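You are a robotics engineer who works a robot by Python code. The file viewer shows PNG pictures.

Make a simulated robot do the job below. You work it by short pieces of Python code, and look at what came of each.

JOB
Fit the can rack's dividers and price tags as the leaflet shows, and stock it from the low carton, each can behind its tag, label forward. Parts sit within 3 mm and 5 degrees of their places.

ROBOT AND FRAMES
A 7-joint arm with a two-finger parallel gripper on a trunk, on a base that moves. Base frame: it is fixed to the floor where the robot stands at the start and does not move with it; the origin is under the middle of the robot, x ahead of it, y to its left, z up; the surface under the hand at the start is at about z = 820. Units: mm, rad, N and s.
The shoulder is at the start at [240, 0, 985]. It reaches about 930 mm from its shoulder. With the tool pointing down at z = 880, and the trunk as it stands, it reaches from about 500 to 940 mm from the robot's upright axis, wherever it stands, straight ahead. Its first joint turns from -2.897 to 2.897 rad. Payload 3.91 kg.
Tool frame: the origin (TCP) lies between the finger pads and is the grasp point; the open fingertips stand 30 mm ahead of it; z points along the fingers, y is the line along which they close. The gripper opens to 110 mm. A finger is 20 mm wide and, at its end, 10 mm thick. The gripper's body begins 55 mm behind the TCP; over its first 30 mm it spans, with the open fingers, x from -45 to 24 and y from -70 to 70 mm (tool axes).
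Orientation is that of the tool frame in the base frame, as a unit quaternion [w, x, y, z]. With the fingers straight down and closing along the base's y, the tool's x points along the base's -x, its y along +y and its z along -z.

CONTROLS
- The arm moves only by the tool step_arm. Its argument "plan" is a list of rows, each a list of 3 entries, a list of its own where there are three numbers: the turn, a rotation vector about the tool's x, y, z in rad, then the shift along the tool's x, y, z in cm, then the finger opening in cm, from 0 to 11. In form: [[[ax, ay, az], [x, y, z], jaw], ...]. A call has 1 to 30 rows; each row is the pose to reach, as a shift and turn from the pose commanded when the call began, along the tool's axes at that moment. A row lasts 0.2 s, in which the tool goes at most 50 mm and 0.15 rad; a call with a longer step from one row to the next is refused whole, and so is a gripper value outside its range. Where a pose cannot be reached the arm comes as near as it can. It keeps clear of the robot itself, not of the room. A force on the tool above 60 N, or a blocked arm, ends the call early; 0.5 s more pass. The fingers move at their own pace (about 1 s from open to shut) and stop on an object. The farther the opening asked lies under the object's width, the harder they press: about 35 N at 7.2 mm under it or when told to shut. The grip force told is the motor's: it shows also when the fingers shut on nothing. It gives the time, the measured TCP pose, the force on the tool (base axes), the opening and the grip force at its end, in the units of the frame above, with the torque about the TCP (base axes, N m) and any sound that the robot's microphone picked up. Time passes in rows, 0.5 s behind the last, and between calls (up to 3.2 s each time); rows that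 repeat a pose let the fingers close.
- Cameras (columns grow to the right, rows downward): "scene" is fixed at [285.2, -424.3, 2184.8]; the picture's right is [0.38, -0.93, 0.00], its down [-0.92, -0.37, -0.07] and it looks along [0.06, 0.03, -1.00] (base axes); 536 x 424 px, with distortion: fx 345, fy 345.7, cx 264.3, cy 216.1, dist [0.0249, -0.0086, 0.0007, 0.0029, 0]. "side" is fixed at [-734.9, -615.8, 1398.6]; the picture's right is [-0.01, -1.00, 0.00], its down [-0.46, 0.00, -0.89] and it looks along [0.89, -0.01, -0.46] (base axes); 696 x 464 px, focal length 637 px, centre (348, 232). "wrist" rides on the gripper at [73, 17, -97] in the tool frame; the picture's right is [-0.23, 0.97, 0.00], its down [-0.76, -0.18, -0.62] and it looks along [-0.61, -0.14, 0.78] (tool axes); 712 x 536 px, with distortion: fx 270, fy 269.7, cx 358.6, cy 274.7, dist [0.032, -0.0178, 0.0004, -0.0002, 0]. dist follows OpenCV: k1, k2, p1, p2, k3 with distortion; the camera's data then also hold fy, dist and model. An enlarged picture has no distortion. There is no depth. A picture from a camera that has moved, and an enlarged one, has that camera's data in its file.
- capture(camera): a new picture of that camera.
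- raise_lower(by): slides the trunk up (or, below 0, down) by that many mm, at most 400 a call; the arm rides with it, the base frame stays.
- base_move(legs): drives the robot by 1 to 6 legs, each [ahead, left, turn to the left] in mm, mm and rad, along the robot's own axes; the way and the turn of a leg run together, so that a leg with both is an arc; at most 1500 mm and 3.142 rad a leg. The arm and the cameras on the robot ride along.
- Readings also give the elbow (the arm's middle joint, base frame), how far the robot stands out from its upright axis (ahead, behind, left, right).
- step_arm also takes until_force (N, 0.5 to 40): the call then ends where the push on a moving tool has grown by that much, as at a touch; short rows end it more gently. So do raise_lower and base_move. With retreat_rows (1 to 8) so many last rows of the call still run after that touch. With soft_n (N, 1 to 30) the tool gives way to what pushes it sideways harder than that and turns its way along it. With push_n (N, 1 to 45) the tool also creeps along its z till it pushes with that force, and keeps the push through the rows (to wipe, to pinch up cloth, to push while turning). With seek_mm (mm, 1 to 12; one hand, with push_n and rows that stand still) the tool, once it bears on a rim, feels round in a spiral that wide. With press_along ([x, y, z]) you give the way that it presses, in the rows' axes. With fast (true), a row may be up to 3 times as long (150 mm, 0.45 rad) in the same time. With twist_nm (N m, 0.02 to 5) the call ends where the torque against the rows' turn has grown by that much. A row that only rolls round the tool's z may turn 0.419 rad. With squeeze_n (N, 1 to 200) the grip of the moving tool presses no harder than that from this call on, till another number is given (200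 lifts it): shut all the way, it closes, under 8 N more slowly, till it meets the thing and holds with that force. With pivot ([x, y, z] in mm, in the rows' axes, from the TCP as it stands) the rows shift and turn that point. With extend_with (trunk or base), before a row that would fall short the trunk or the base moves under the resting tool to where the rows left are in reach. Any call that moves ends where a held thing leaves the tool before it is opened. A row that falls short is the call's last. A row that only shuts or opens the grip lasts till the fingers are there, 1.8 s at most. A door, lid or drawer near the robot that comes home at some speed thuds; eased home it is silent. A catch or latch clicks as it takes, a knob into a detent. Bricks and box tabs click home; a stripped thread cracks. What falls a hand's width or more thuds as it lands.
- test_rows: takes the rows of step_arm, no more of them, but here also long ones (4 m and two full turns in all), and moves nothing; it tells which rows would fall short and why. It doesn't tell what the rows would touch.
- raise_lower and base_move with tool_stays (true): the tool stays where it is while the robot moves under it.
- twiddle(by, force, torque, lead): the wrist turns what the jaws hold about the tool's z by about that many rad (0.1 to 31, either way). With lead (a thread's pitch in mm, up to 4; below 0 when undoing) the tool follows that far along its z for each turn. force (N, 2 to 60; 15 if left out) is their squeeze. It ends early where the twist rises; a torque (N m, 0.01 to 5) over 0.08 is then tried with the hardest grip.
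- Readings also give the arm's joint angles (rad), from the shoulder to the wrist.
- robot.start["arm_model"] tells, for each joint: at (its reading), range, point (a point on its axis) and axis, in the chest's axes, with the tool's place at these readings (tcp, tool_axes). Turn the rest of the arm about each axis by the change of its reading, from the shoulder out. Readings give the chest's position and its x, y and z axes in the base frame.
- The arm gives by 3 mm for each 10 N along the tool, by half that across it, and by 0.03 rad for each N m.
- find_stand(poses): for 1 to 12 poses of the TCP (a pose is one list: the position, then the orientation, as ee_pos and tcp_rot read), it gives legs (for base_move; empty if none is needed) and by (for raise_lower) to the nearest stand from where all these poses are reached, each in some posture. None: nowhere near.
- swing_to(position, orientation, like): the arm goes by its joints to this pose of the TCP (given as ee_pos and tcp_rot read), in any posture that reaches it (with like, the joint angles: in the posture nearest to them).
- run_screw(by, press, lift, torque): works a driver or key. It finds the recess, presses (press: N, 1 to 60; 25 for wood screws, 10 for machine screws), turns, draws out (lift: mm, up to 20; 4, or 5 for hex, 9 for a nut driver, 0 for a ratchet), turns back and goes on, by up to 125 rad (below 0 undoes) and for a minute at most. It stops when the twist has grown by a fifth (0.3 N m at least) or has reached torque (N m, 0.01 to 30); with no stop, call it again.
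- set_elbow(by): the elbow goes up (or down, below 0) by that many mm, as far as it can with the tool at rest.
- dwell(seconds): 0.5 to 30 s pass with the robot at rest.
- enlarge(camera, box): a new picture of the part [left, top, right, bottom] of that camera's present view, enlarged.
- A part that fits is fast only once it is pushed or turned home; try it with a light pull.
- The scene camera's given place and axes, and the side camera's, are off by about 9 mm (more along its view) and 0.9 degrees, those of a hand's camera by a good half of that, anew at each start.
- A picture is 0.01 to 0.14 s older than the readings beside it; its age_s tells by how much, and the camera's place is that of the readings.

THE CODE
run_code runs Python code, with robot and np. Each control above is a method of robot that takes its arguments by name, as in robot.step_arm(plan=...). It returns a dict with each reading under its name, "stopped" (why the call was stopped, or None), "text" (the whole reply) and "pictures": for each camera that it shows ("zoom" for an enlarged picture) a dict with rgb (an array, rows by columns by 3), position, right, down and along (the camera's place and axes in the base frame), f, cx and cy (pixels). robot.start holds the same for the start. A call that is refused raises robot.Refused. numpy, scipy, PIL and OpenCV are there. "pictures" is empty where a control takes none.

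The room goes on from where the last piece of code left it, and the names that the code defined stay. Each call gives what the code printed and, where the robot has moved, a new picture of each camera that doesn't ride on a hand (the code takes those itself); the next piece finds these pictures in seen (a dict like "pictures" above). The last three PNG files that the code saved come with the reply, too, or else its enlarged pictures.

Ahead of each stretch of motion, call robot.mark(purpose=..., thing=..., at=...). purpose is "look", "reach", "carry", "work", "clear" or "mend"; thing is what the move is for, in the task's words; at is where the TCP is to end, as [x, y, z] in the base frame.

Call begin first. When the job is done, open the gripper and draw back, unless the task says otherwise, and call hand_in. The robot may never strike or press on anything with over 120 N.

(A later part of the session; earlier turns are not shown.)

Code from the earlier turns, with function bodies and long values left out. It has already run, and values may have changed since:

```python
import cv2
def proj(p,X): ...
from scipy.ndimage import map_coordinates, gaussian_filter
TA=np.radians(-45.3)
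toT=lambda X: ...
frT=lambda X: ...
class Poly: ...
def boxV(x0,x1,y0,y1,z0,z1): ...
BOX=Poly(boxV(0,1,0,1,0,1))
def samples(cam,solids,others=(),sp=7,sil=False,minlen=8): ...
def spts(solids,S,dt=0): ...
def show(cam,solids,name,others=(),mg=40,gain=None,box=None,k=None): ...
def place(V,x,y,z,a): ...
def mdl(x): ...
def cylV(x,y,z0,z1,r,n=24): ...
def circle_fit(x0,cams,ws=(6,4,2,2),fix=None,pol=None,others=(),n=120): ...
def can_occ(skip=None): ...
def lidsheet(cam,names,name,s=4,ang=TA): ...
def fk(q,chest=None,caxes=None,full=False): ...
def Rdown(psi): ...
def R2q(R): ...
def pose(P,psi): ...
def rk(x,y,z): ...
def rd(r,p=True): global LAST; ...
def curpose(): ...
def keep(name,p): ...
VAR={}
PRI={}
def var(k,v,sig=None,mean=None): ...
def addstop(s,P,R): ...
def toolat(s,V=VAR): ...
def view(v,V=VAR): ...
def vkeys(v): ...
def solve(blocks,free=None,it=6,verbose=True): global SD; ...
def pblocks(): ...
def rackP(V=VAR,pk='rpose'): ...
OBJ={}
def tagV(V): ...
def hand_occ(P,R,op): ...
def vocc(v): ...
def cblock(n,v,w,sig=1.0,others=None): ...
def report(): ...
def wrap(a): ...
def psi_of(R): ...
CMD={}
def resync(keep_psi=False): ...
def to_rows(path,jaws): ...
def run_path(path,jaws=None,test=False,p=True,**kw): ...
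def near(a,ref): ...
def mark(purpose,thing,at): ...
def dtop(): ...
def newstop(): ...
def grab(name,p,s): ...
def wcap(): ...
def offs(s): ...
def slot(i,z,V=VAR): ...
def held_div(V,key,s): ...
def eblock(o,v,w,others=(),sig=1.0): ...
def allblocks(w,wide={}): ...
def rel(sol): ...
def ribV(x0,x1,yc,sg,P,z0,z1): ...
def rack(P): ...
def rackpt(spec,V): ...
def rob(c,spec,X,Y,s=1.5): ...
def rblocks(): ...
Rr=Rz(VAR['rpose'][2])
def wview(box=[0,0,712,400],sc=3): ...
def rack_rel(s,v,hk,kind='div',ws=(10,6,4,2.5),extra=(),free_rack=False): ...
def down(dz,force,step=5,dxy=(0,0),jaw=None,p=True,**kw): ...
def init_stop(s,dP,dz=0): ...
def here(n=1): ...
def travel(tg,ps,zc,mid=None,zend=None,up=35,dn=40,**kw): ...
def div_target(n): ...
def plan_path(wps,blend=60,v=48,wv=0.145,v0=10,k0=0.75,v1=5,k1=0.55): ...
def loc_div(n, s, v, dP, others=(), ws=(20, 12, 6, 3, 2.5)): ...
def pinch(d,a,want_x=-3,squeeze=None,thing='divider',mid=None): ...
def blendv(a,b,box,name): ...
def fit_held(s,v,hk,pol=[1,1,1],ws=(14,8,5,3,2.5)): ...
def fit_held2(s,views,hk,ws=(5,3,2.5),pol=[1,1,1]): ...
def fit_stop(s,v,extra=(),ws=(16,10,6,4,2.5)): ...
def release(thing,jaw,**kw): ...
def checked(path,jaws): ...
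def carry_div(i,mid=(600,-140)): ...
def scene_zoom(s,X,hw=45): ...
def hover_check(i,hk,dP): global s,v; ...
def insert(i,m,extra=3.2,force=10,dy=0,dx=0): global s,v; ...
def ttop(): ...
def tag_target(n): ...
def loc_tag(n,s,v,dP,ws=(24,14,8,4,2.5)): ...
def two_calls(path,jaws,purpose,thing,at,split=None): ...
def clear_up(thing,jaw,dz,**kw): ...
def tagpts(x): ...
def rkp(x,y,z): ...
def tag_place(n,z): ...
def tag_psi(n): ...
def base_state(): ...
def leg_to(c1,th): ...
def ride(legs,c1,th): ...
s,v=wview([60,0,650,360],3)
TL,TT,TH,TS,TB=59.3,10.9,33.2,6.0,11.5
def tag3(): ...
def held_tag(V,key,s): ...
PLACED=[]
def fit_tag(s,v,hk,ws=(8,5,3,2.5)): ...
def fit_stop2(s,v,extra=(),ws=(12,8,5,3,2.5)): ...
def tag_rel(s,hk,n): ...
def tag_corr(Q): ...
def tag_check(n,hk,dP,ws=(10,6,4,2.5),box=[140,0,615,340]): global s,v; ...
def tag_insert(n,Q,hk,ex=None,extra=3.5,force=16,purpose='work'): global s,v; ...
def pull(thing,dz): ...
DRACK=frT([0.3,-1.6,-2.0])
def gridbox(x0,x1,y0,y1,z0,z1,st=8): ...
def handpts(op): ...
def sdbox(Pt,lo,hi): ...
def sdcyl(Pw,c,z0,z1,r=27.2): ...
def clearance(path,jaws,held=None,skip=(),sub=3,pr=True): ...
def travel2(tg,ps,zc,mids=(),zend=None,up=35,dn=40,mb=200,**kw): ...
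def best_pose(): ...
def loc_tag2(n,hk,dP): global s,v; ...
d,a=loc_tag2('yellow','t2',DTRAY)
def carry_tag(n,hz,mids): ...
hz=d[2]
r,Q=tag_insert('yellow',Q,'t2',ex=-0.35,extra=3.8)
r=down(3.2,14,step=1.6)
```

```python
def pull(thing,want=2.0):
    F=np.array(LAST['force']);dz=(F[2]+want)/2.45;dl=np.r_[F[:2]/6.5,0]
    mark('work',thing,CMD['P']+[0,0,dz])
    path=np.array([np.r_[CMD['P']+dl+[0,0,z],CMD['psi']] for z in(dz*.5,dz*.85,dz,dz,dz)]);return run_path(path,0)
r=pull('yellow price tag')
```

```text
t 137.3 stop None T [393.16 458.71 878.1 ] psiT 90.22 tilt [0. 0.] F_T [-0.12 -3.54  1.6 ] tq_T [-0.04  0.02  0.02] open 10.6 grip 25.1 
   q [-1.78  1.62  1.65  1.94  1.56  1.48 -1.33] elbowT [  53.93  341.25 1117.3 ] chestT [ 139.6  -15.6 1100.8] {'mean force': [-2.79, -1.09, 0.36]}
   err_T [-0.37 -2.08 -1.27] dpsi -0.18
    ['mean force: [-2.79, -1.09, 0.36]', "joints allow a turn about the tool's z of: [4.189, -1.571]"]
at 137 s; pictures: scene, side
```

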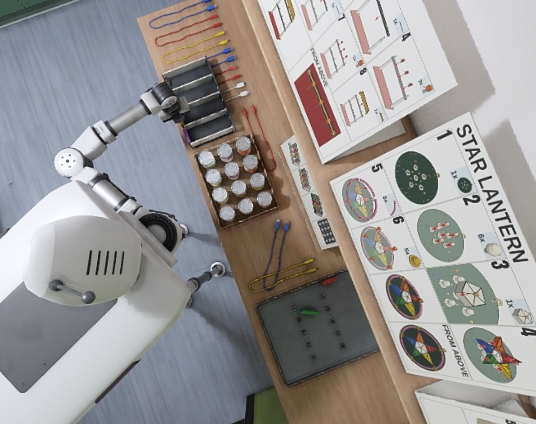

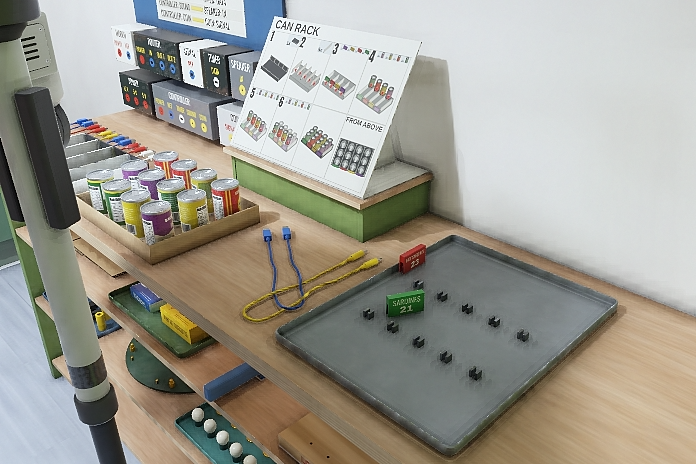

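```python
mark('work','yellow price tag',CMD['P']+[0,0,1.2])
r=run_path(np.array([np.r_[CMD['P']+[0,0,1.2],CMD['psi']]]*3),0)
assert 'heard' not in r and r['mean force'][2]<-0.8
PLACED.append((BOX,place(boxV(-TT/2,TT/2,-TL/2,TL/2,0,TH),*tag_place('yellow',0)[:2],rackP()['zr']-20.6,VAR['rpose'][2])))
DRACK=frT([0.5,-2.5,-2.5]);DTRAY=frT([0.,-1.2,-0.5])
tg,ps=tag_target('red');print(np.degrees(ps-TA))
path=travel2(tg-DTRAY,ps,962,mids=[(575,60),(612,-240)],zend=950,v=49,up=40,dn=35);print(len(path))
jw=np.interp(np.arange(len(path)),[3,7],[24,32]);cl=clearance(path,jw);checked(path,jw)
assert all(v_[0]>15 for k_,v_ in cl.items() if k_!='divs')
release('yellow price tag',24)
mark('reach','red price tag',tg);run_path(path,jw)
d,a=loc_tag2('red','t3',DTRAY)
```

```text
t 138.0 stop None T [393.16 458.71 878.1 ] psiT 90.22 tilt [0.11 0.04] F_T [-0.35 -0.78 -5.6 ] tq_T [-0.01 -0.   -0.02] open 10.6 grip 25.4 
   q [-1.78  1.62  1.65  1.94  1.56  1.48 -1.33] elbowT [  53.93  341.25 1117.3 ] chestT [ 139.88  -15.18 1100.6 ] {'mean force': [0.11, -0.29, -4.93]}
   err_T [-0.37 -2.08 -2.47] dpsi -0.18
    ['mean force: [0.11, -0.29, -4.93]', "joints allow a turn about the tool's z of: [4.189, -1.571]"]
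0.17525050705889123
25
clearance {'divs': (22.6, 1.0), 'P2': (25.9, 6.3), 'G1': (26.0, 6.7), 'P3': (26.6, 8.0), 'G3': (27.3, 10.0)}
    ['mean force: [-0.25, -0.08, -0.1]', "joints allow a turn about the tool's z of: [4.189, -1.571]"]
t 144.7 stop None T [ 695.37 -350.2   869.3 ] psiT 0.02 tilt [0. 0.] F_T [-0.21  0.35 -0.5 ] tq_T [ 0.   -0.01  0.01] open 32.4 grip 0.1 
   q [ 0.39  1.66  1.74  1.4   1.46  1.42 -1.37] elbowT [ 590.12   -6.17 1125.1 ] chestT [ 139.38  -15.11 1100.4 ] {}
   err_T [-2.39 -2.04 -1.16] dpsi -0.16
    ["joints allow a turn about the tool's z of: [4.363, -1.571]"]
   cam-ee_T [ 2.01 -1.01  1.15] drot [-0.04 -0.15 -0.08] fk-ee_T [ 0.72 -1.09  1.42]
start [ 0.89 -0.93 12.12]
held [ 2.27 -0.67 11.32] [-0.12  0.14  0.29]
at 145 s; pictures: scene, side, z1.png
```

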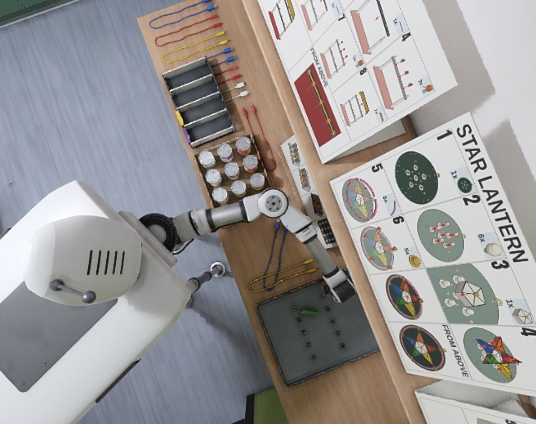

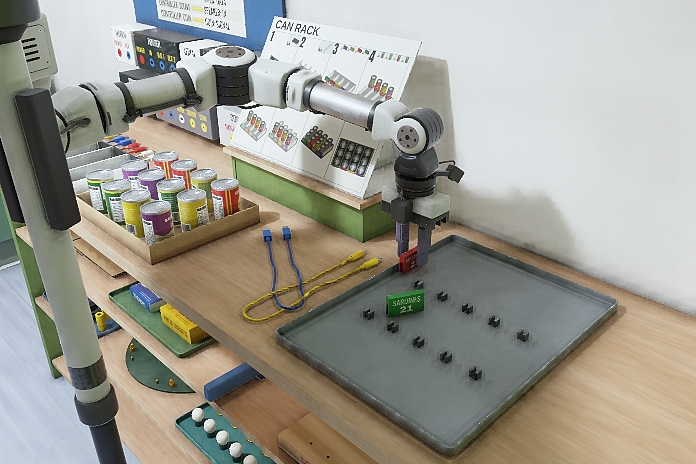

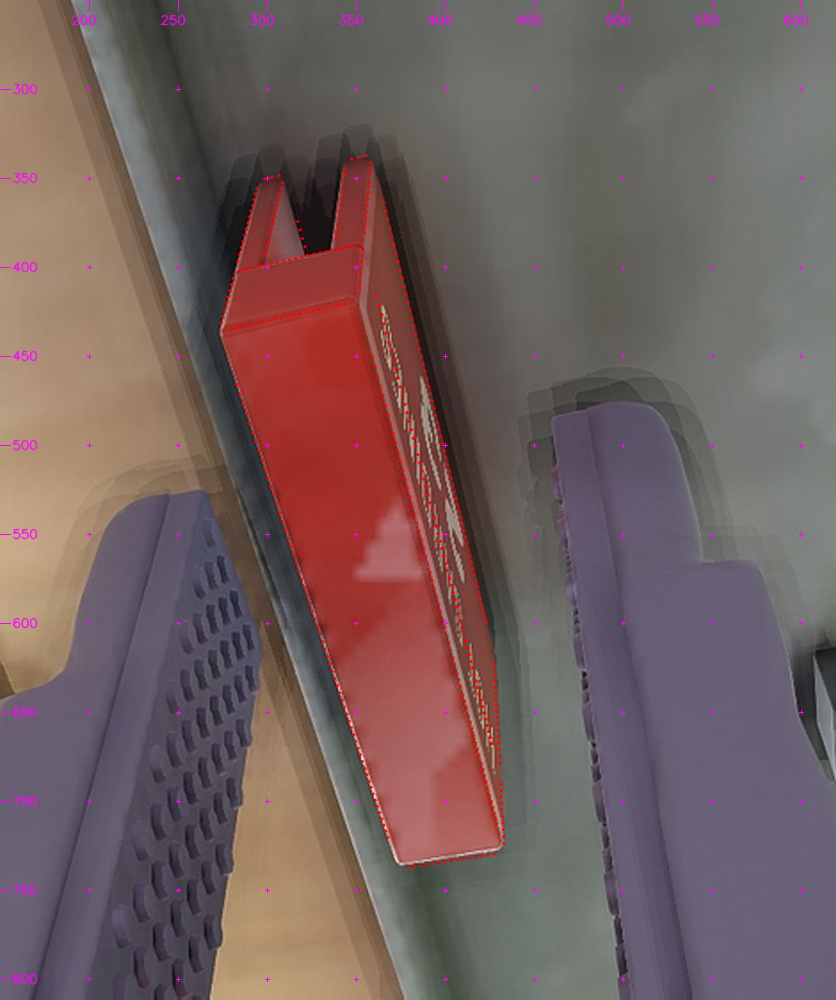

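```python
r=pinch(d-[0,0.1,0],a*.6,want_x=0,squeeze=28,thing='red price tag',mid=22)
assert 9.5<r['opening']<11.5
hz=d[2]
carry_tag('red',hz,[(612,-240),(580,70)])
var('t3',[0,0.14,hz+.5,0,0.003,0],[1.5,.2,1.0,.01,.02,.01])
Q=tag_check('red','t3',DRACK,ws=(14,10,6,4,2.5))
```

```text
t 145.8 stop None T [ 698.06 -349.34  870.2 ] psiT 0.02 tilt [0.04 0.11] F_T [-0.42 -0.14  0.5 ] tq_T [ 0.04 -0.02  0.02] open 10.5 grip 25.1 
   q [ 0.39  1.66  1.74  1.39  1.46  1.42 -1.36] elbowT [ 592.19   -8.92 1123.4 ] chestT [ 139.45  -15.18 1100.4 ] {}
   err_T [-1.97 -1.96 -0.26] dpsi 0.01
    ["joints allow a turn about the tool's z of: [4.363, -1.571]"]
27
min radius 336.0783374287899
clearance {'divs': (3.1, 27.0), 'P2': (24.7, 18.0), 'P3': (25.3, 16.3), 'Y3': (25.9, 14.3), 'G3': (26.2, 13.7)}
t 151.7 stop None T [393.12 534.02 907.3 ] psiT -89.78 tilt [0.21 0.09] F_T [-0.99 -0.29 -0.6 ] tq_T [-0.01 -0.01  0.01] open 10.5 grip 24.3 
   q [-1.7   1.5   1.5   1.67  1.63  1.65  2.  ] elbowT [  80.25  352.49 1083.8 ] chestT [ 138.68  -16.1  1106.3 ] {}
   err_T [-0.84 -1.22 -1.45] dpsi -0.03
    ["joints allow a turn about the tool's z of: [0.873, -5.061]"]
   cam-ee_T [-0.36 -0.47  1.54] drot [0.14 0.09 0.16] fk-ee_T [-0.66  0.32 -0.34]
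held [-0.42  0.43 13.81] [-0.05  0.51 -0.01]
true-cmd [ 0.62 -1.7  -1.2 ] rot [-0.01 -0.12  0.17] sd [0.1  0.12 0.22]
slot mouth ends, relative to the wall top centre [  0.05 -28.74   7.08] [-0.25 30.56  6.55]
at 152 s; pictures: scene, side, z1.png, z2.png
```

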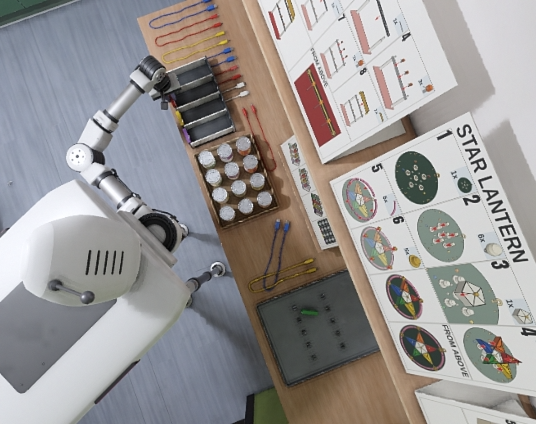

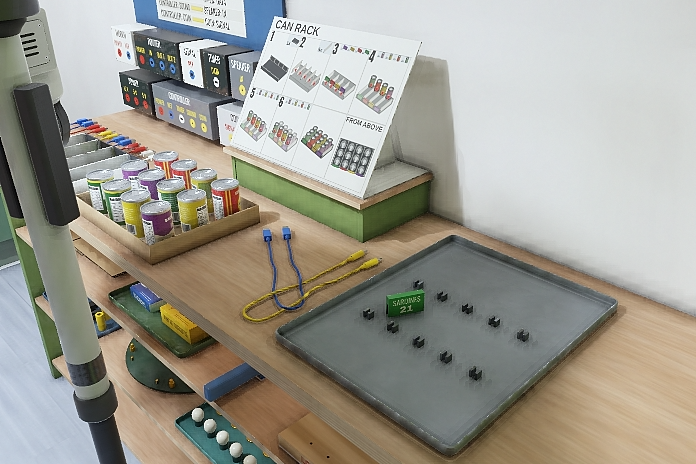

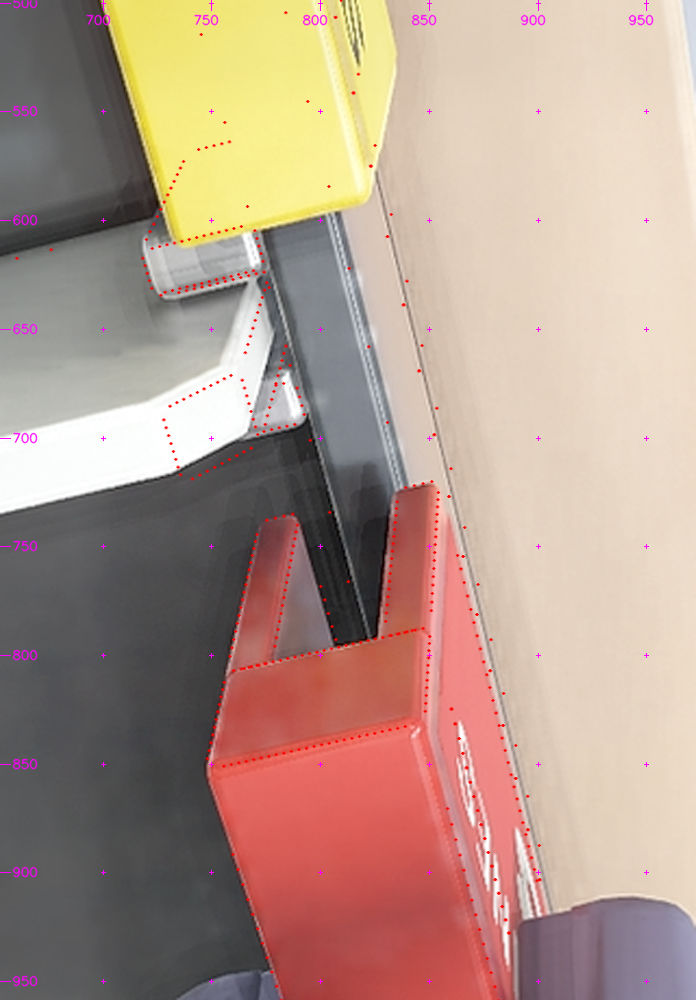

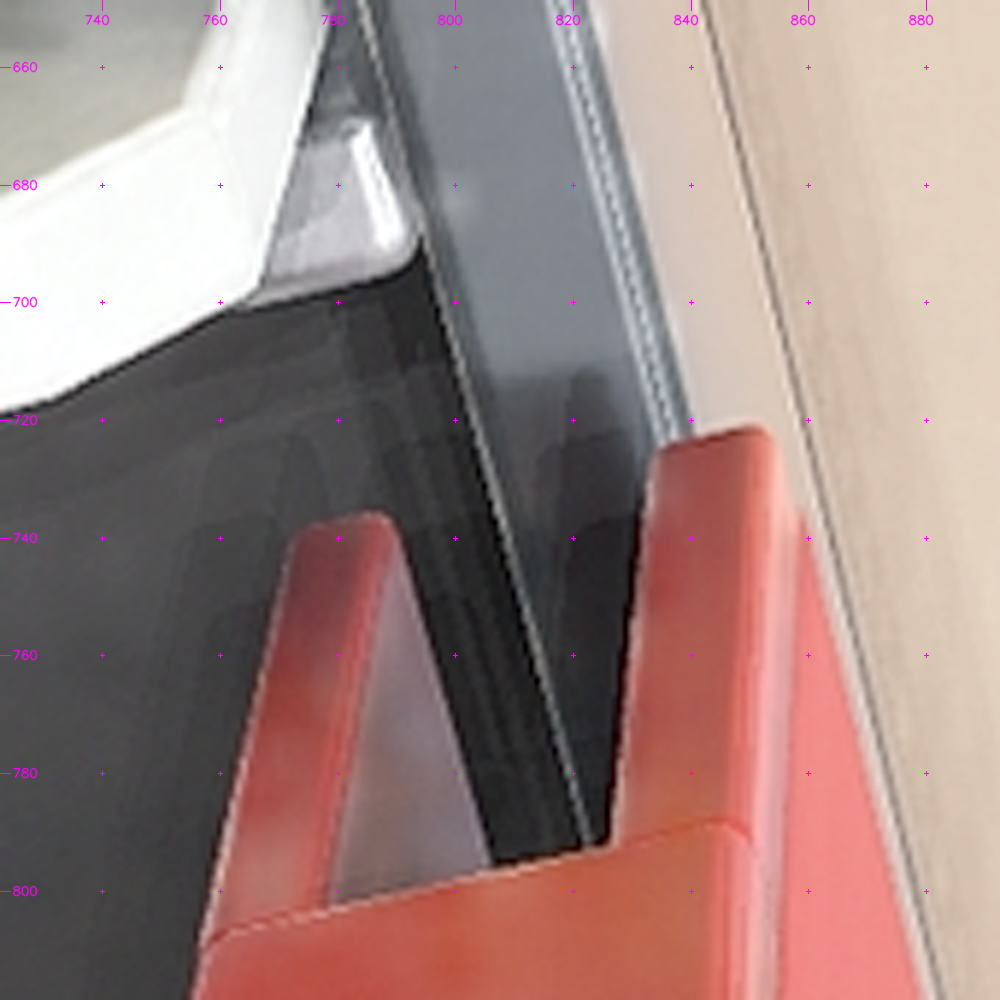

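```python
r,Q=tag_insert('red',Q,'t3',ex=-0.95,extra=5.2)
```

```text
t 153.8 stop None T [392.28 533.03 881.9 ] psiT -90.18 tilt [ 0.13 -0.32] F_T [ 2.04  2.77 14.2 ] tq_T [0.06 0.04 0.03] open 10.5 grip 24.8 
   q [-1.7   1.48  1.53  1.68  1.67  1.61  2.  ] elbowT [  81.03  351.58 1074.  ] chestT [ 138.47  -16.6  1105.8 ] {'heard': 'snap'}
   err_T [-0.73 -1.3   6.86] dpsi -0.23
    ["joints allow a turn about the tool's z of: [0.873, -5.061]", 'heard: snap']
   cam-ee_T [0.33 0.46 0.27] drot [-0.03 -0.04  0.09] fk-ee_T [ 0.4  -0.29 -0.09]
held [-0.35  0.44 13.67] [-0.21  0.51  0.  ]
true-cmd [ 0.55 -2.18  5.43] rot [-0.12  0.08 -0.06] sd [0.11 0.07 0.28]
slot mouth ends, relative to the wall top centre [ -1.51 -30.04 -19.95] [ -1.15  29.26 -20.3 ]
seated would be -21.700000000000003
at 154 s; pictures: scene, side, z1.png, z2.png
```

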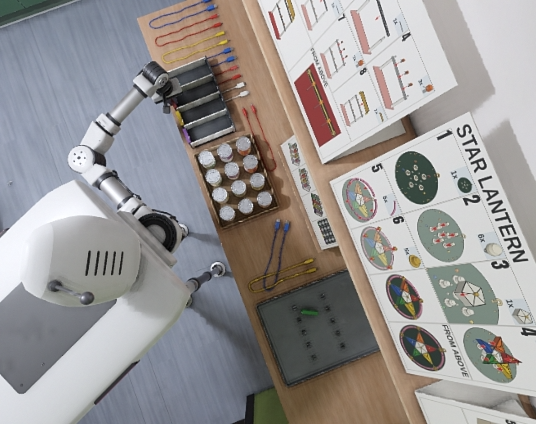

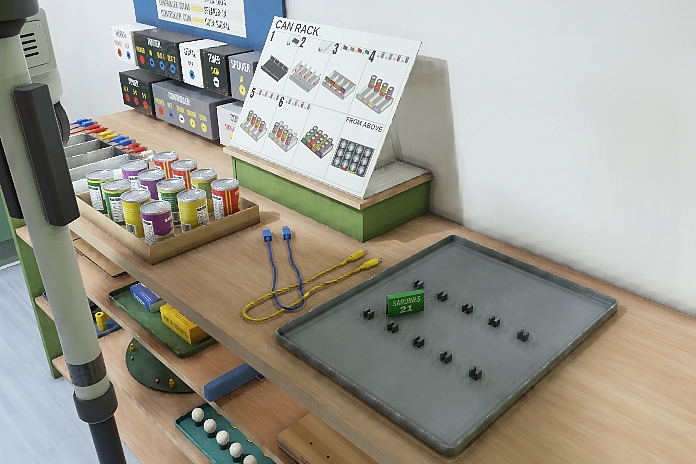

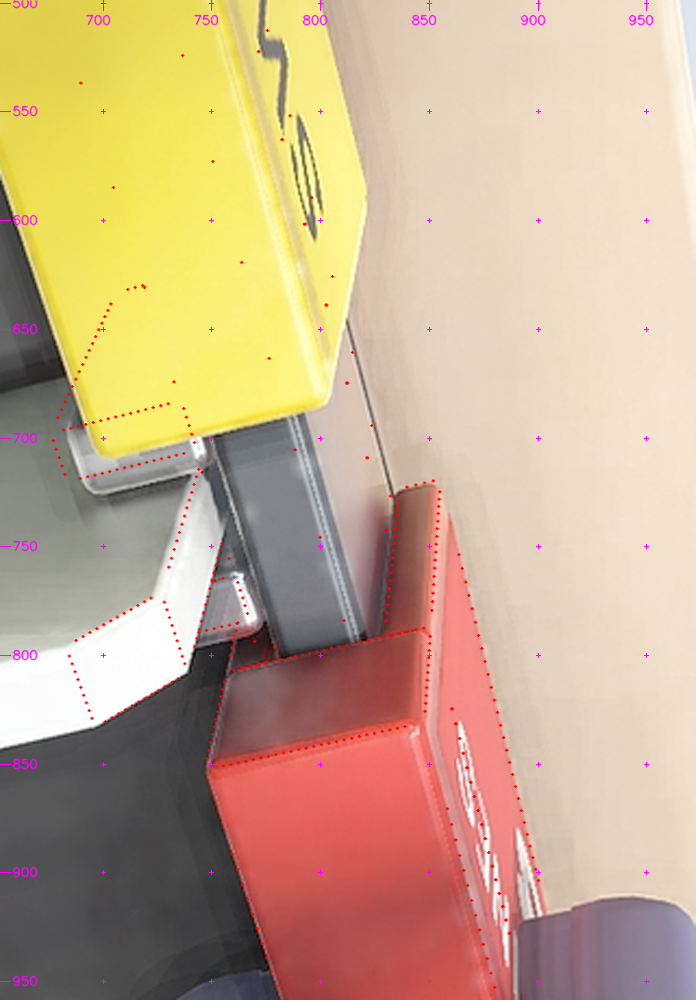

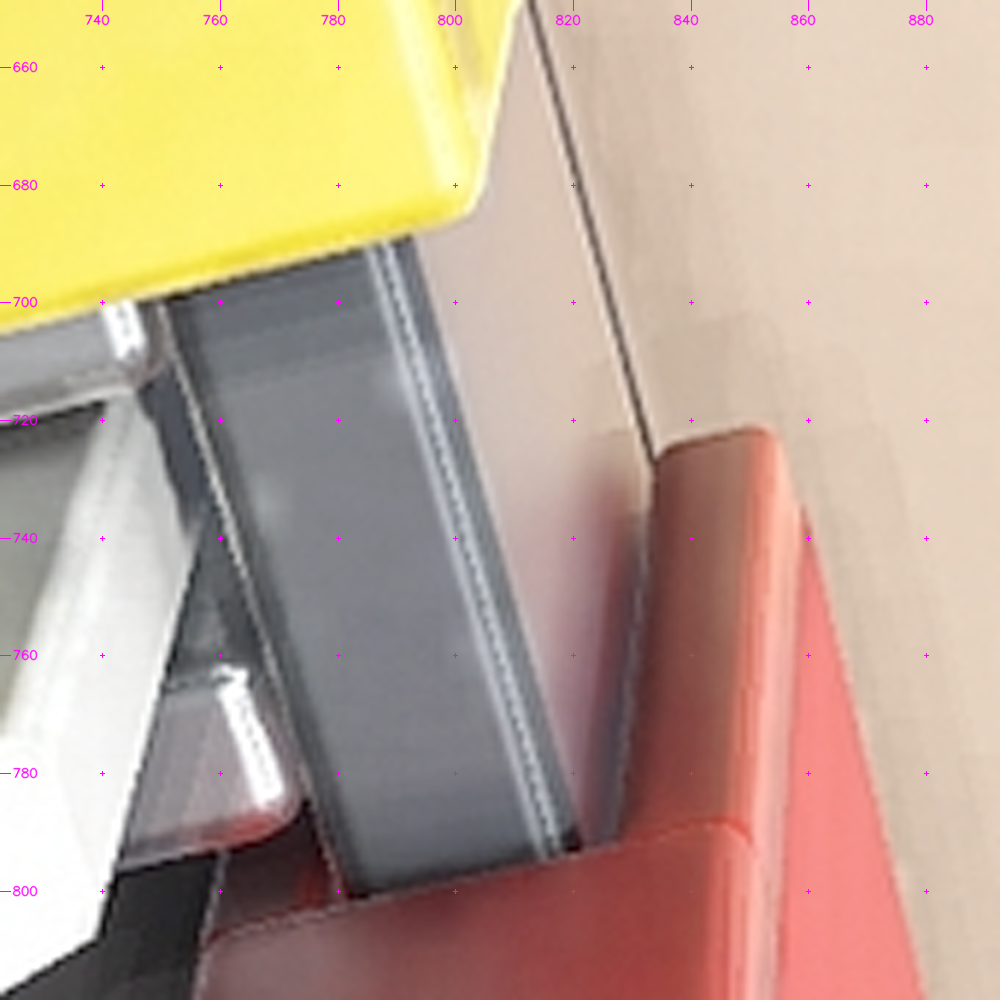

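```python
def pull(thing,dz):
    F=np.array(LAST['force']);dl=np.r_[F[:2]/9,0]
    mark('work',thing,CMD['P']+[0,0,dz])
    path=np.array([np.r_[CMD['P']+dl+[0,0,z],CMD['psi']] for z in(dz*.5,dz*.85,dz,dz,dz)]);return run_path(path,0)
r=pull('red price tag',5.7)
```

```text
t 154.9 stop None T [392.35 533.1  882.  ] psiT -90.14 tilt [ 0.24 -0.27] F_T [1.47 2.48 1.4 ] tq_T [ 0.13 -0.01  0.05] open 10.5 grip 25.0 
   q [-1.7   1.48  1.53  1.68  1.66  1.61  2.  ] elbowT [  78.35  350.01 1072.3 ] chestT [ 140.72  -14.89 1105.3 ] {'mean force': [2.46, 0.28, 2.89]}
   err_T [-0.89 -1.54  1.26] dpsi -0.19
    ['mean force: [2.46, 0.28, 2.89]', "joints allow a turn about the tool's z of: [0.873, -5.061]"]
at 155 s; pictures: scene, side
```

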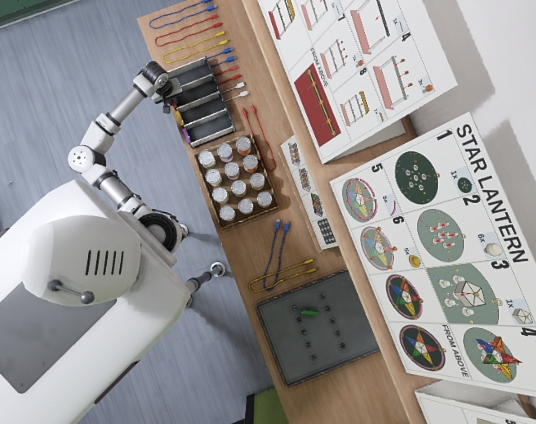

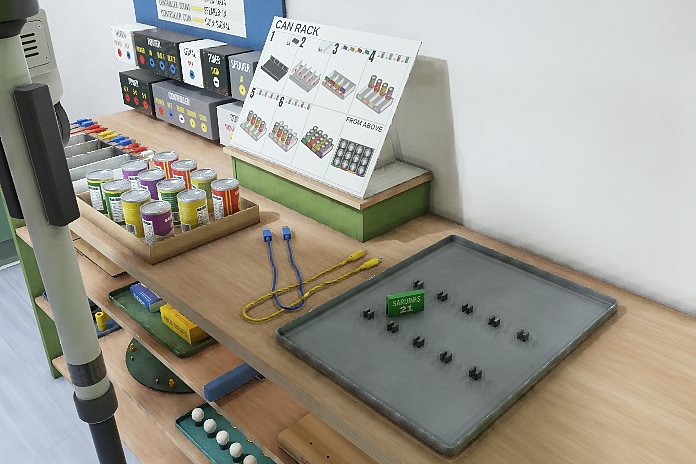

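```python
mark('work','red price tag',CMD['P']+[0,0,.7])
r=run_path(np.array([np.r_[CMD['P']+[0,0,.7],CMD['psi']]]*3),0)
```

```text
t 155.6 stop None T [392.35 533.1  882.  ] psiT -90.14 tilt [ 0.24 -0.27] F_T [1.26 2.55 1.9 ] tq_T [ 0.17 -0.01  0.02] open 10.5 grip 25.5 
   q [-1.7   1.48  1.53  1.68  1.66  1.61  2.  ] elbowT [  78.35  350.01 1072.3 ] chestT [ 140.65  -14.96 1105.4 ] {'mean force': [3.55, 0.95, 2.51]}
   err_T [-0.89 -1.54  0.56] dpsi -0.19
    ['mean force: [3.55, 0.95, 2.51]', "joints allow a turn about the tool's z of: [0.873, -5.061]"]
at 156 s; pictures: scene, side
```

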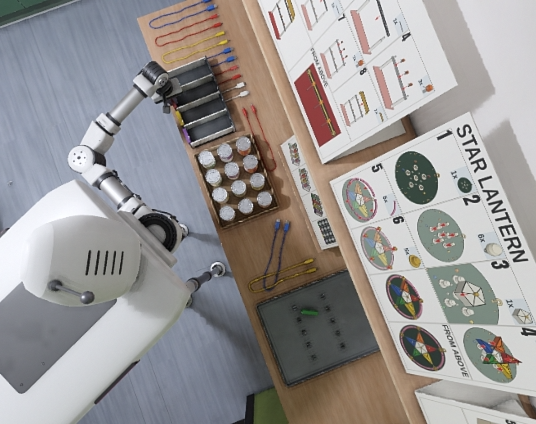

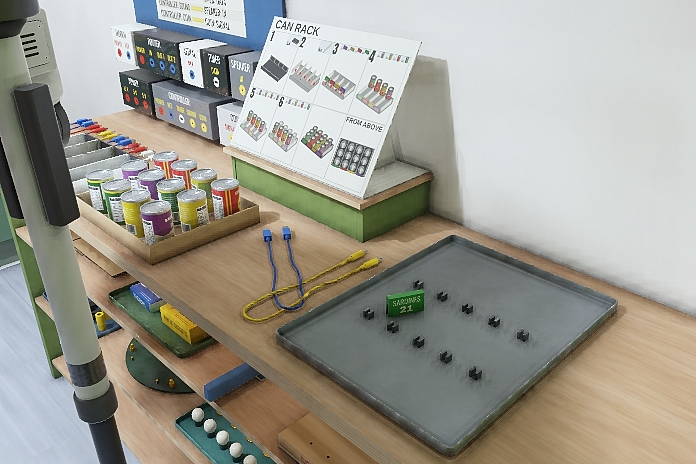

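```python
mark('work','red price tag',CMD['P']+[0,0,1.2])
r=run_path(np.array([np.r_[CMD['P']+[.3,.1,1.2],CMD['psi']]]*3),0)
```

```text
t 156.3 stop None T [392.35 533.1  882.  ] psiT -90.14 tilt [ 0.19 -0.17] F_T [ 0.36 -1.06 -2.  ] tq_T [0.3  0.01 0.06] open 10.5 grip 25.1 
   q [-1.7   1.48  1.53  1.68  1.66  1.61  2.  ] elbowT [  79.35  349.45 1073.9 ] chestT [ 140.72  -14.89 1105.3 ] {'mean force': [-0.29, -0.89, -2.62]}
   err_T [-1.03 -1.82 -0.64] dpsi -0.19
    ['mean force: [-0.29, -0.89, -2.62]', "joints allow a turn about the tool's z of: [0.873, -5.061]"]
at 156 s; pictures: scene, side
```

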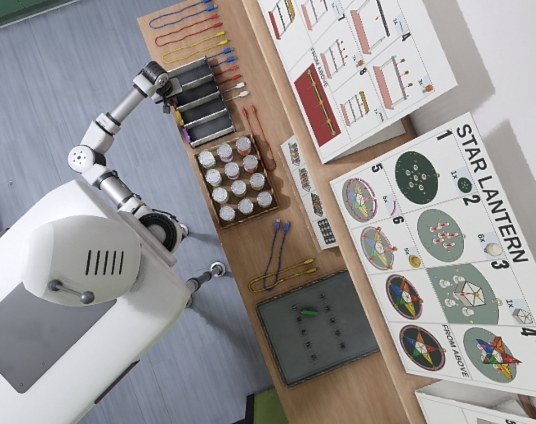

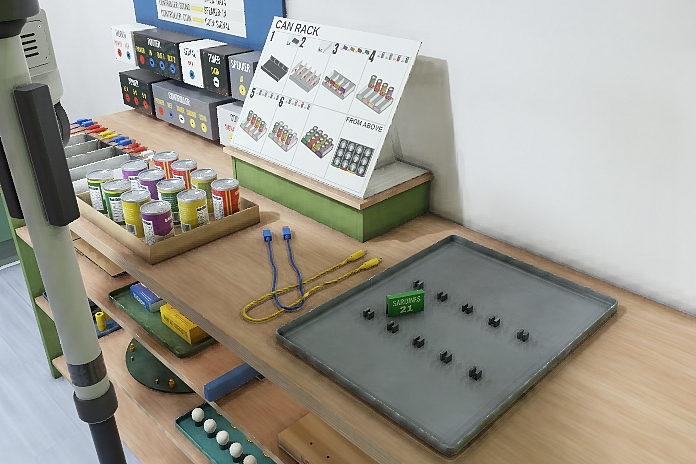

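```python
PLACED.append((BOX,place(boxV(-TT/2,TT/2,-TL/2,TL/2,0,TH),*tag_place('red',0)[:2],rackP()['zr']-20.6,VAR['rpose'][2])))
DRACK=frT([0.5,-2.0,-1.8]);DTRAY=frT([-1.5,-1.8,-0.8])
tg,ps=tag_target('green');print(np.degrees(ps-TA))
path=travel2(tg-DTRAY,ps,962,mids=[(585,70)],zend=950,v=49,up=40,dn=35);print(len(path))
T_=toT(path[:,:3]);print('min radius',np.hypot(T_[:,0]-232,T_[:,1]-22).min())
jw=np.interp(np.arange(len(path)),[3,7],[24,32]);cl=clearance(path,jw);checked(path,jw)
assert all(v_[0]>15 for k_,v_ in cl.items() if k_!='divs')
release('red price tag',24)
mark('reach','green price tag',tg);run_path(path,jw)
d,a=loc_tag2('green','t4',DTRAY)
```

```text
-27.711997361056692
27
min radius 335.6959741189763
clearance {'divs': (23.1, 1.0), 'R3': (25.0, 14.3), 'Y3': (26.2, 12.7), 'P2': (26.4, 8.0), 'G3': (26.6, 12.0)}
    ['mean force: [-0.35, -0.3, -0.99]', "joints allow a turn about the tool's z of: [0.873, -5.061]"]
t 163.2 stop None T [ 580.82 -430.85  871.1 ] psiT -27.55 tilt [0. 0.] F_T [ 0.64 -0.92  0.1 ] tq_T [0.02 0.02 0.04] open 32.4 grip 0.1 
   q [ 0.58  1.68  1.77  1.51  1.45  1.38 -1.18] elbowT [ 579.08  -72.63 1139.  ] chestT [ 139.81  -15.39 1105.1 ] {}
   err_T [-1.93 -2.28  0.34] dpsi 0.17
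    ["joints allow a turn about the tool's z of: [4.189, -1.745]"]
   cam-ee_T [-0.35  0.86  0.34] drot [-0.05  0.02 -0.07] fk-ee_T [-0.91  0.68 -1.21]
start [ 0.46 -0.22 12.51]
held [ 1.25  1.05 12.69] [ 0.11 -0.01  0.27]
at 163 s; pictures: scene, side, z1.png
```

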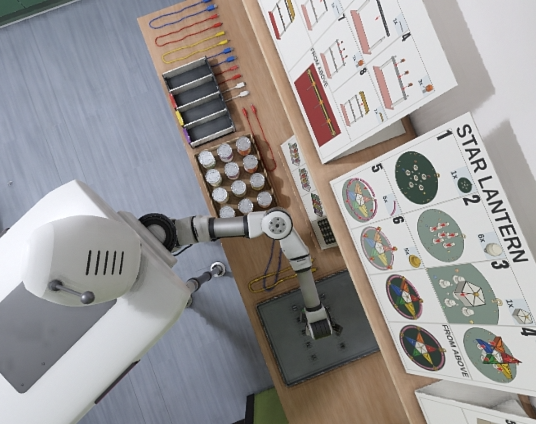

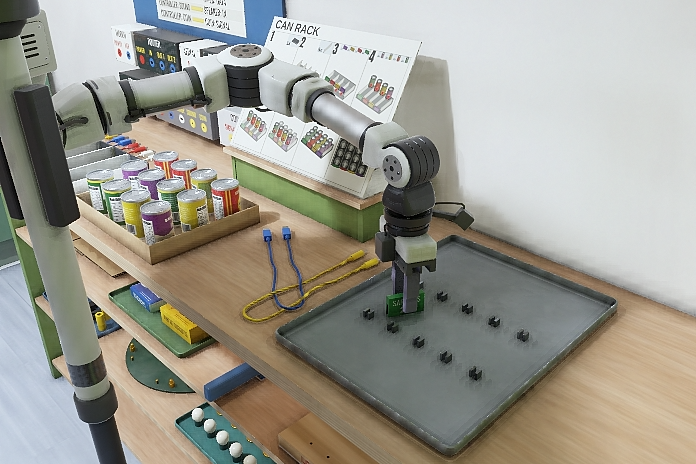

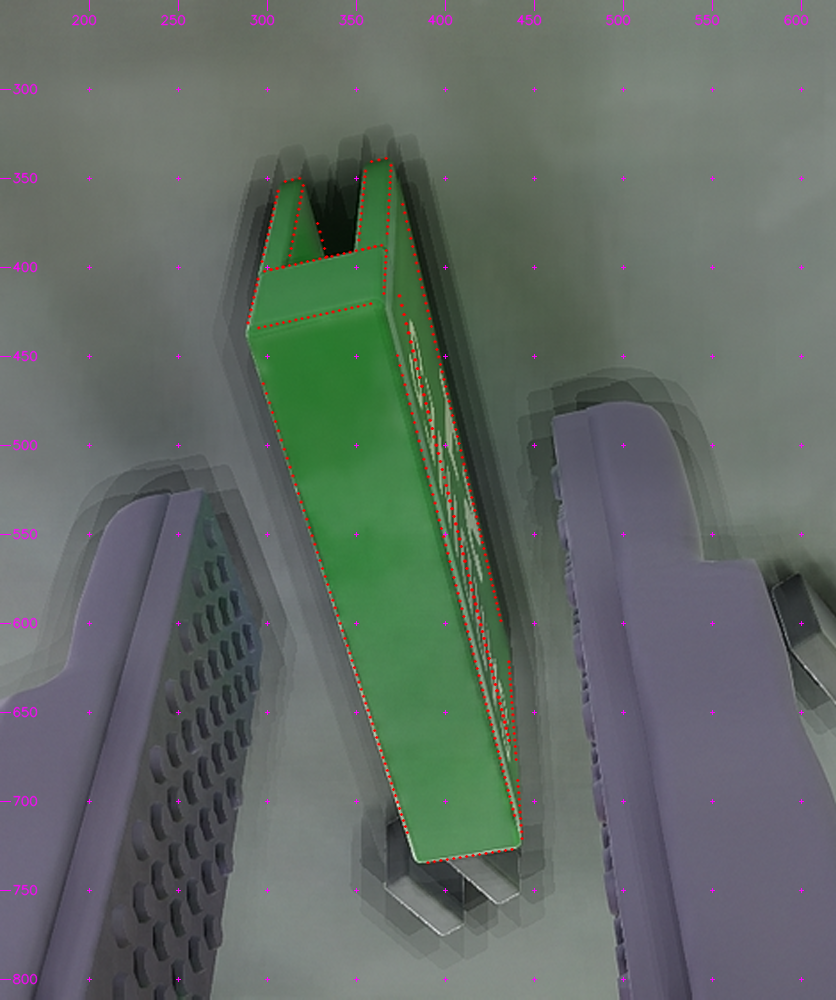

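```python
r=pinch(d-[0,0.35,0],a*.6,want_x=0,squeeze=28,thing='green price tag',mid=22)
assert 9.5<r['opening']<11.5
hz=d[2]
c0,hd0=base_state();c1=frT([-111,158,0]);print(toT(c0),np.degrees(hd0-TA))
post=tag_place('green',945)-DRACK;pre=post-(c1-c0)
path=travel2(pre,tag_psi('green'),975,mids=[(580,40)],zend=968,up=45,dn=25,v1=10,k1=.7,v=49,v0=7,k0=.7);print(len(path),toT(pre))
T_=toT(path[:,:3]);print('min radius',np.hypot(T_[:,0]-232,T_[:,1]-22).min())
cl=clearance(path,10.5,held=gridbox(-TL/2,TL/2,-5.5,5.5,hz,hz+TH,5));checked(path,0)
assert all(v_[0]>12 for k_,v_ in cl.items())
mark('carry','green price tag',tag_place('green',866.3+hz));run_path(path,0)
ride([leg_to(c1,0.)],c1,0)
var('t4',[0,0.4,hz+.5,0,0.003,0],[1.5,.2,1.0,.01,.02,.01])
Q=tag_check('green','t4',0.5*DRACK+0.5*(best_pose()-CMD['P']),ws=(16,10,6,4,2.5))
```

```text
t 164.5 stop None T [ 582.1  -432.11  870.  ] psiT -28.12 tilt [0. 0.] F_T [ 0.35  0.21 -1.1 ] tq_T [ 0.01 -0.03 -0.02] open 10.4 grip 24.7 
   q [ 0.58  1.68  1.77  1.5   1.45  1.38 -1.17] elbowT [ 579.17  -75.67 1138.5 ] chestT [ 139.81  -15.39 1105.1 ] {}
   err_T [-1.44 -2.34 -0.76] dpsi -0.25
    ["joints allow a turn about the tool's z of: [4.189, -2.094]"]
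[ 10.49 -70.06   0.  ] 22.917683498221827
22 [515.31 381.18 946.8 ]
min radius 339.9761196229517
clearance {'P2': (16.5, 19.3), 'R2': (19.8, 17.0), 'Y3': (21.5, 15.7), 'P3': (22.1, 16.0), 'R3': (22.8, 14.3)}
t 169.4 stop None T [511.94 380.99 944.9 ] psiT -90.14 tilt [-0.04  0.11] F_T [ 0.43 -0.28 -1.  ] tq_T [0.03 0.03 0.  ] open 10.4 grip 24.9 
   q [-1.49  1.58  1.45  1.97  1.51  1.68  1.49] elbowT [ 152.04  376.42 1110.1 ] chestT [ 139.67  -15.67 1102.7 ] {}
   err_T [-3.37 -0.19 -1.9 ] dpsi -0.25
    ["joints allow a turn about the tool's z of: [1.396, -4.538]"]
t 171.8 stop None T [394.45 604.6  945.1 ] psiT -90.40 tilt [0.17 0.19] F_T [ 0.5  -0.49 -1.  ] tq_T [-0.01 -0.03 -0.01] open 10.4 grip 25.0 
   q [-1.49  1.58  1.45  1.97  1.51  1.68  1.49] elbowT [  32.41  602.85 1111.8 ] chestT [  18.9   211.74 1103.2 ] {}
centre [-110.72  157.8     0.  ] turn -0.32349205107420875 None
cmd [396.78 606.46 946.8 ] ee-cmd [-2.33 -1.86 -1.7 ]
   cam-ee_T [ 2.24 -0.24  0.69] drot [-0.04  0.17  0.05] fk-ee_T [-0.34  0.09  0.56]
held [-0.02  0.43 11.04] [-0.24 -0.53 -0.21]
true-cmd [ 0.28 -2.28 -5.1 ] rot [0.09 0.12 0.19] sd [0.17 0.18 0.29]
slot mouth ends, relative to the wall top centre [  2.14 -32.55  43.57] [ 2.24 26.75 43.9 ]
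at 172 s; pictures: scene, side, z1.png, z2.png
```

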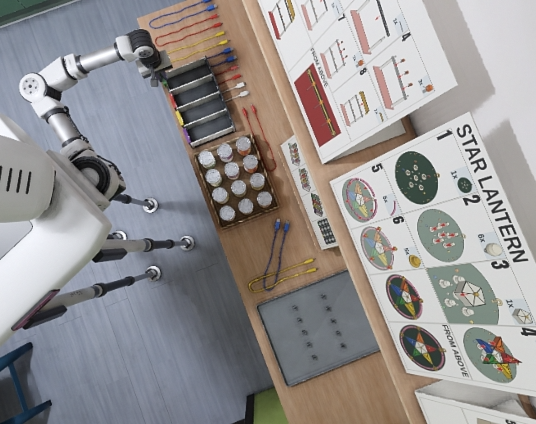

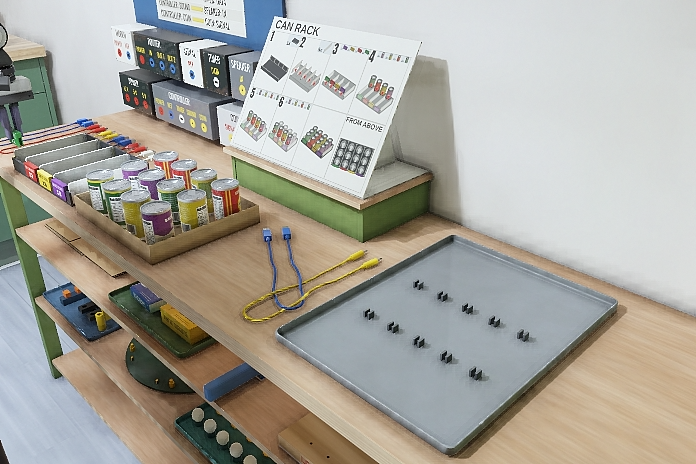

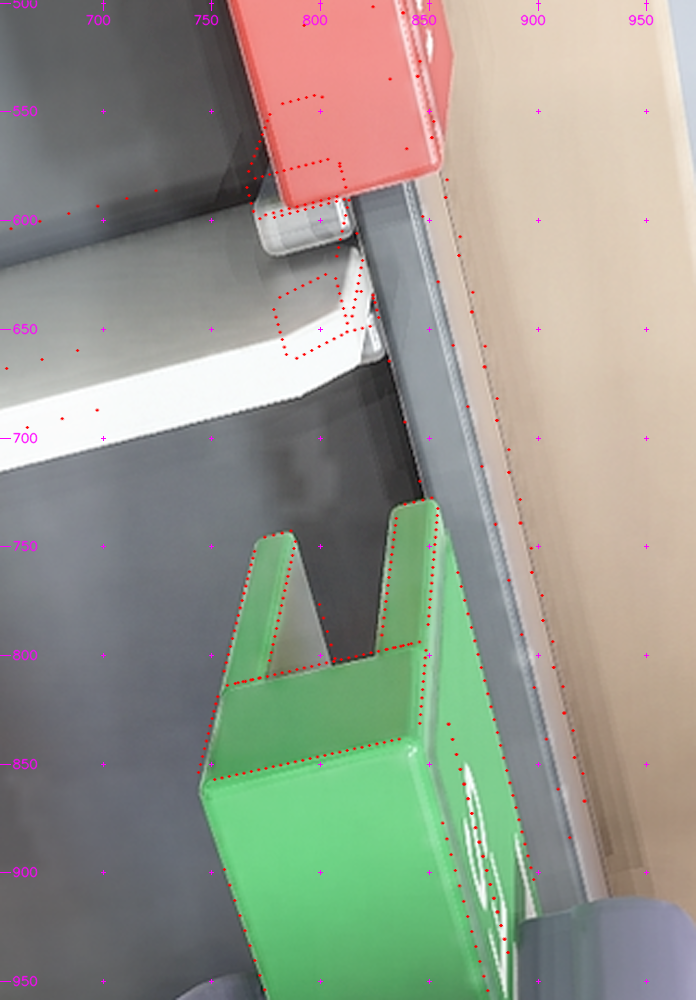

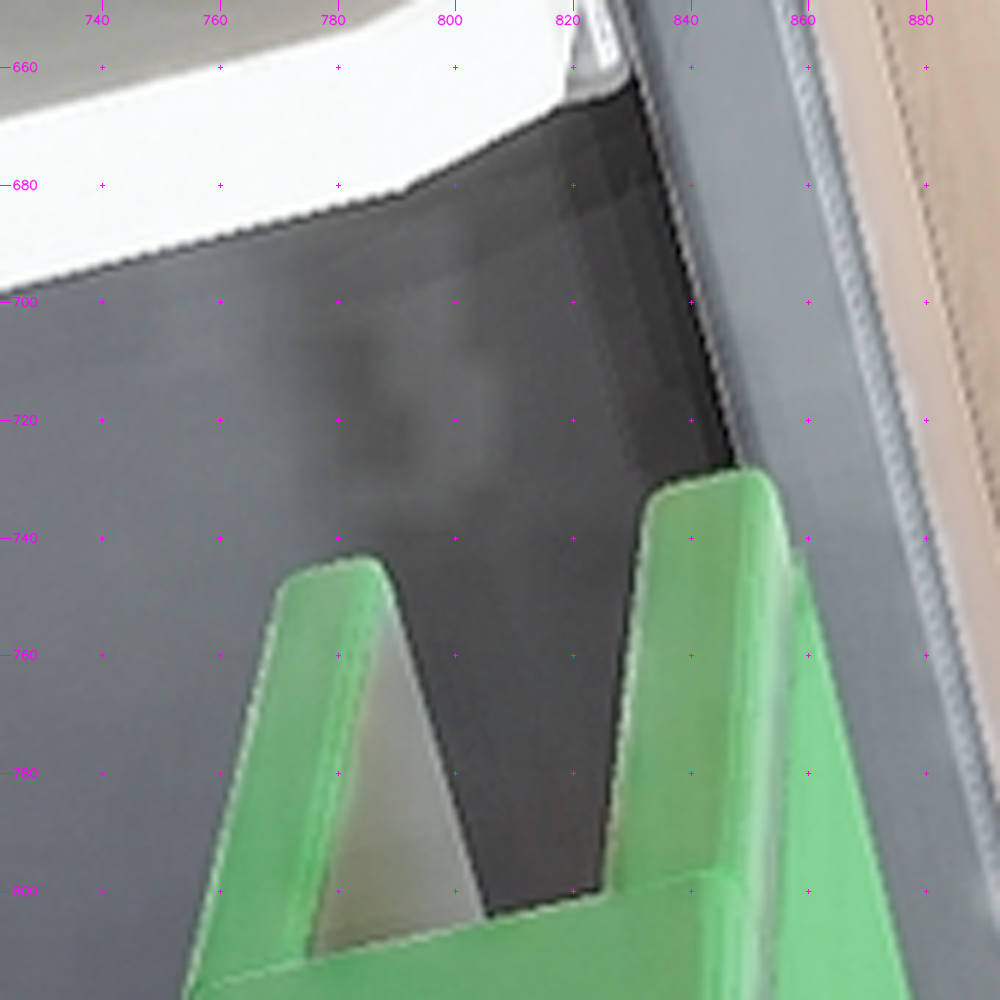

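```python
def coarse(s,v,sols,extra=(),rng=(4,6,4),step=.75,occ_self=True):
    c=view(v);S=samples(c,sols,list(extra)+vocc(v),sp=10);X=spts(sols,S);X2=spts(sols,S,.01)
    uv=proj(c,X);tg=proj(c,X2)-uv;tg/=np.linalg.norm(tg,axis=1,keepdims=True);nr=np.c_[-tg[:,1],tg[:,0]]
    g=gaussian_filter(c['rgb'].astype(np.float32).mean(2),1.5);gy,gx=np.gradient(g);valid=cv2.erode((c['rgb'].max(2)>0).astype(np.uint8),np.ones((15,15)))
    gx*=valid;gy*=valid;res=[]
    for dx in np.arange(-rng[0],rng[0]+.01,step):
      for dy in np.arange(-rng[1],rng[1]+.01,step):
        for dz in np.arange(-rng[2],rng[2]+.01,1.):
            d_=frT([dx,dy,dz]);u=proj(c,X-d_).astype(np.float32)
            a=cv2.remap(gx,u[:,0][None],u[:,1][None],cv2.INTER_LINEAR)[0]*nr[:,0]+cv2.remap(gy,u[:,0][None],u[:,1][None],cv2.INTER_LINEAR)[0]*nr[:,1]
            res.append((np.sqrt(np.minimum(np.abs(a),15)).mean(),dx,dy,dz))
    res=np.array(sorted(res,reverse=True));print('coarse',res[:2].ravel(),'n',len(X));VAR['s_'+s][3:]+=frT(res[0,1:]);PRI['s_'+s][0][3:]=0.5*(PRI['s_'+s][0][3:]+VAR['s_'+s][3:])
init_stop(s,best_pose()-CMD['P'])
fit_tag(s,v,'t4',ws=(3,))
coarse(s,v,OBJ['rack']['f'](VAR)+OBJ['divs']['f'](VAR)+PLACED,OBJ['held'+s]['f'](VAR))
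fit_stop2(s,v,OBJ['held'+s]['f'](VAR),ws=(5,3,2.5));Q=tag_rel(s,'t4','green')
show(view(v),OBJ['rack']['f'](VAR)+OBJ['divs']['f'](VAR)+OBJ['held'+s]['f'](VAR)+PLACED,'z1.png',vocc(v),box=[0,0,1200,1400],gain=.75);
```

```text
held [-0.08  0.38 11.21] [-0.28 -0.52 -0.22]
coarse [ 2.33  2.   -3.   -1.    2.32  2.   -3.75  0.  ] n 702
true-cmd [-0.05 -5.12 -2.64] rot [ 0.07 -0.02 -0.04] sd [0.13 0.15 0.2 ]
slot mouth ends, relative to the wall top centre [  1.79 -35.27  45.83] [ 2.13 24.03 46.23]
at 172 s; pictures: z1.png
```

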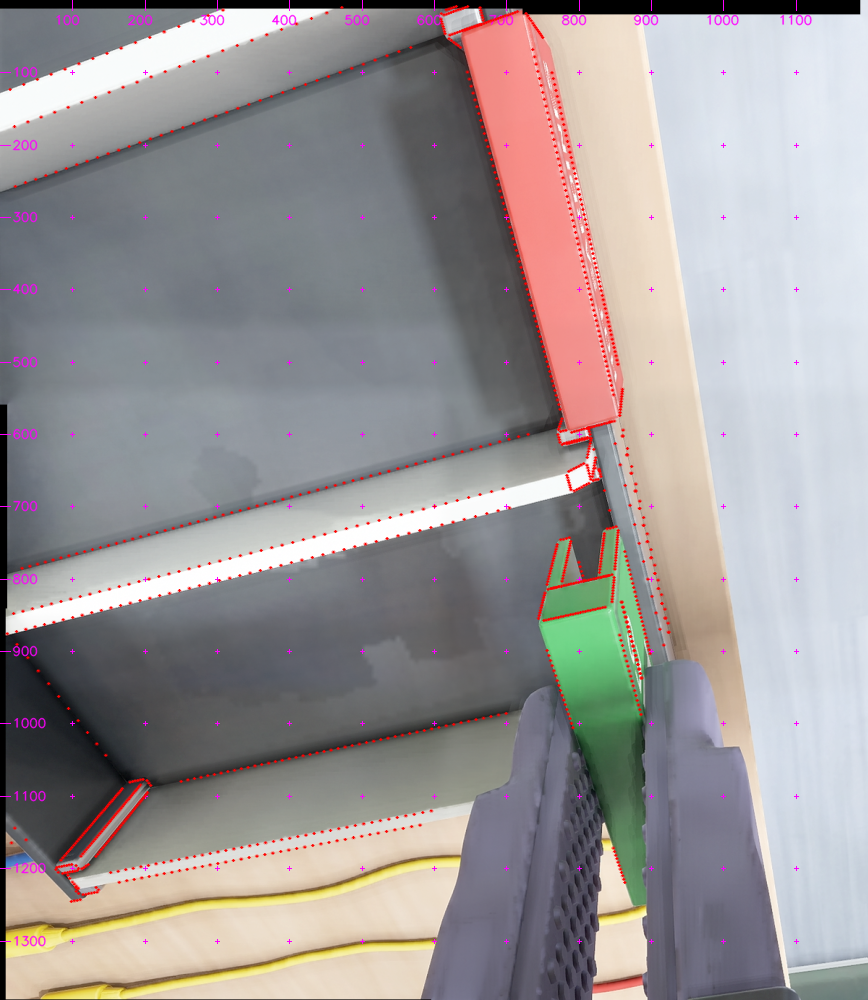

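```python
ex,ey,da=tag_corr(Q);dP=toolat(s)[0]-CMD['P']
p1=CMD['P']+Rr@[ex-0.9,ey,-(Q[:,2].mean()-4)];ps=CMD['psi']+da*.7
path=plan_path([(p1+[0,0,30],ps),(p1,ps)],blend=8,v=16,v0=8,v1=4);checked(path,0)
mark('carry','green price tag',tag_place('green',878));run_path(path,0)
PRI['t4']=(VAR['t4'].copy(),np.array([.5,.1,.5,.003,.005,.003]))
Q=tag_check('green','t4',dP,ws=(7,5,3,2.5))
```

```text
t 173.1 stop None T [393.08 608.76 903.3 ] psiT -90.39 tilt [-0.04  0.11] F_T [-0.07  0.21 -0.2 ] tq_T [0.03 0.01 0.01] open 10.4 grip 25.1 
   q [-1.5   1.53  1.53  1.97  1.59  1.62  1.5 ] elbowT [  33.26  602.28 1092.9 ] chestT [  19.83  210.12 1101.9 ] {}
   err_T [-0.83 -3.31 -1.47] dpsi -0.41
    ["joints allow a turn about the tool's z of: [1.396, -4.538]"]
   cam-ee_T [ 0.95 -0.23 -0.23] drot [-0.09  0.02 -0.09] fk-ee_T [ 0.59 -0.84 -1.06]
held [-0.06  0.4  11.09] [-0.3  -0.65 -0.27]
true-cmd [ 0.02 -5.7  -1.8 ] rot [ 0.03 -0.17 -0.03] sd [0.11 0.13 0.21]
slot mouth ends, relative to the wall top centre [ -1.06 -30.04   4.6 ] [-0.79 29.26  5.31]
at 173 s; pictures: scene, side, z1.png, z2.png
```

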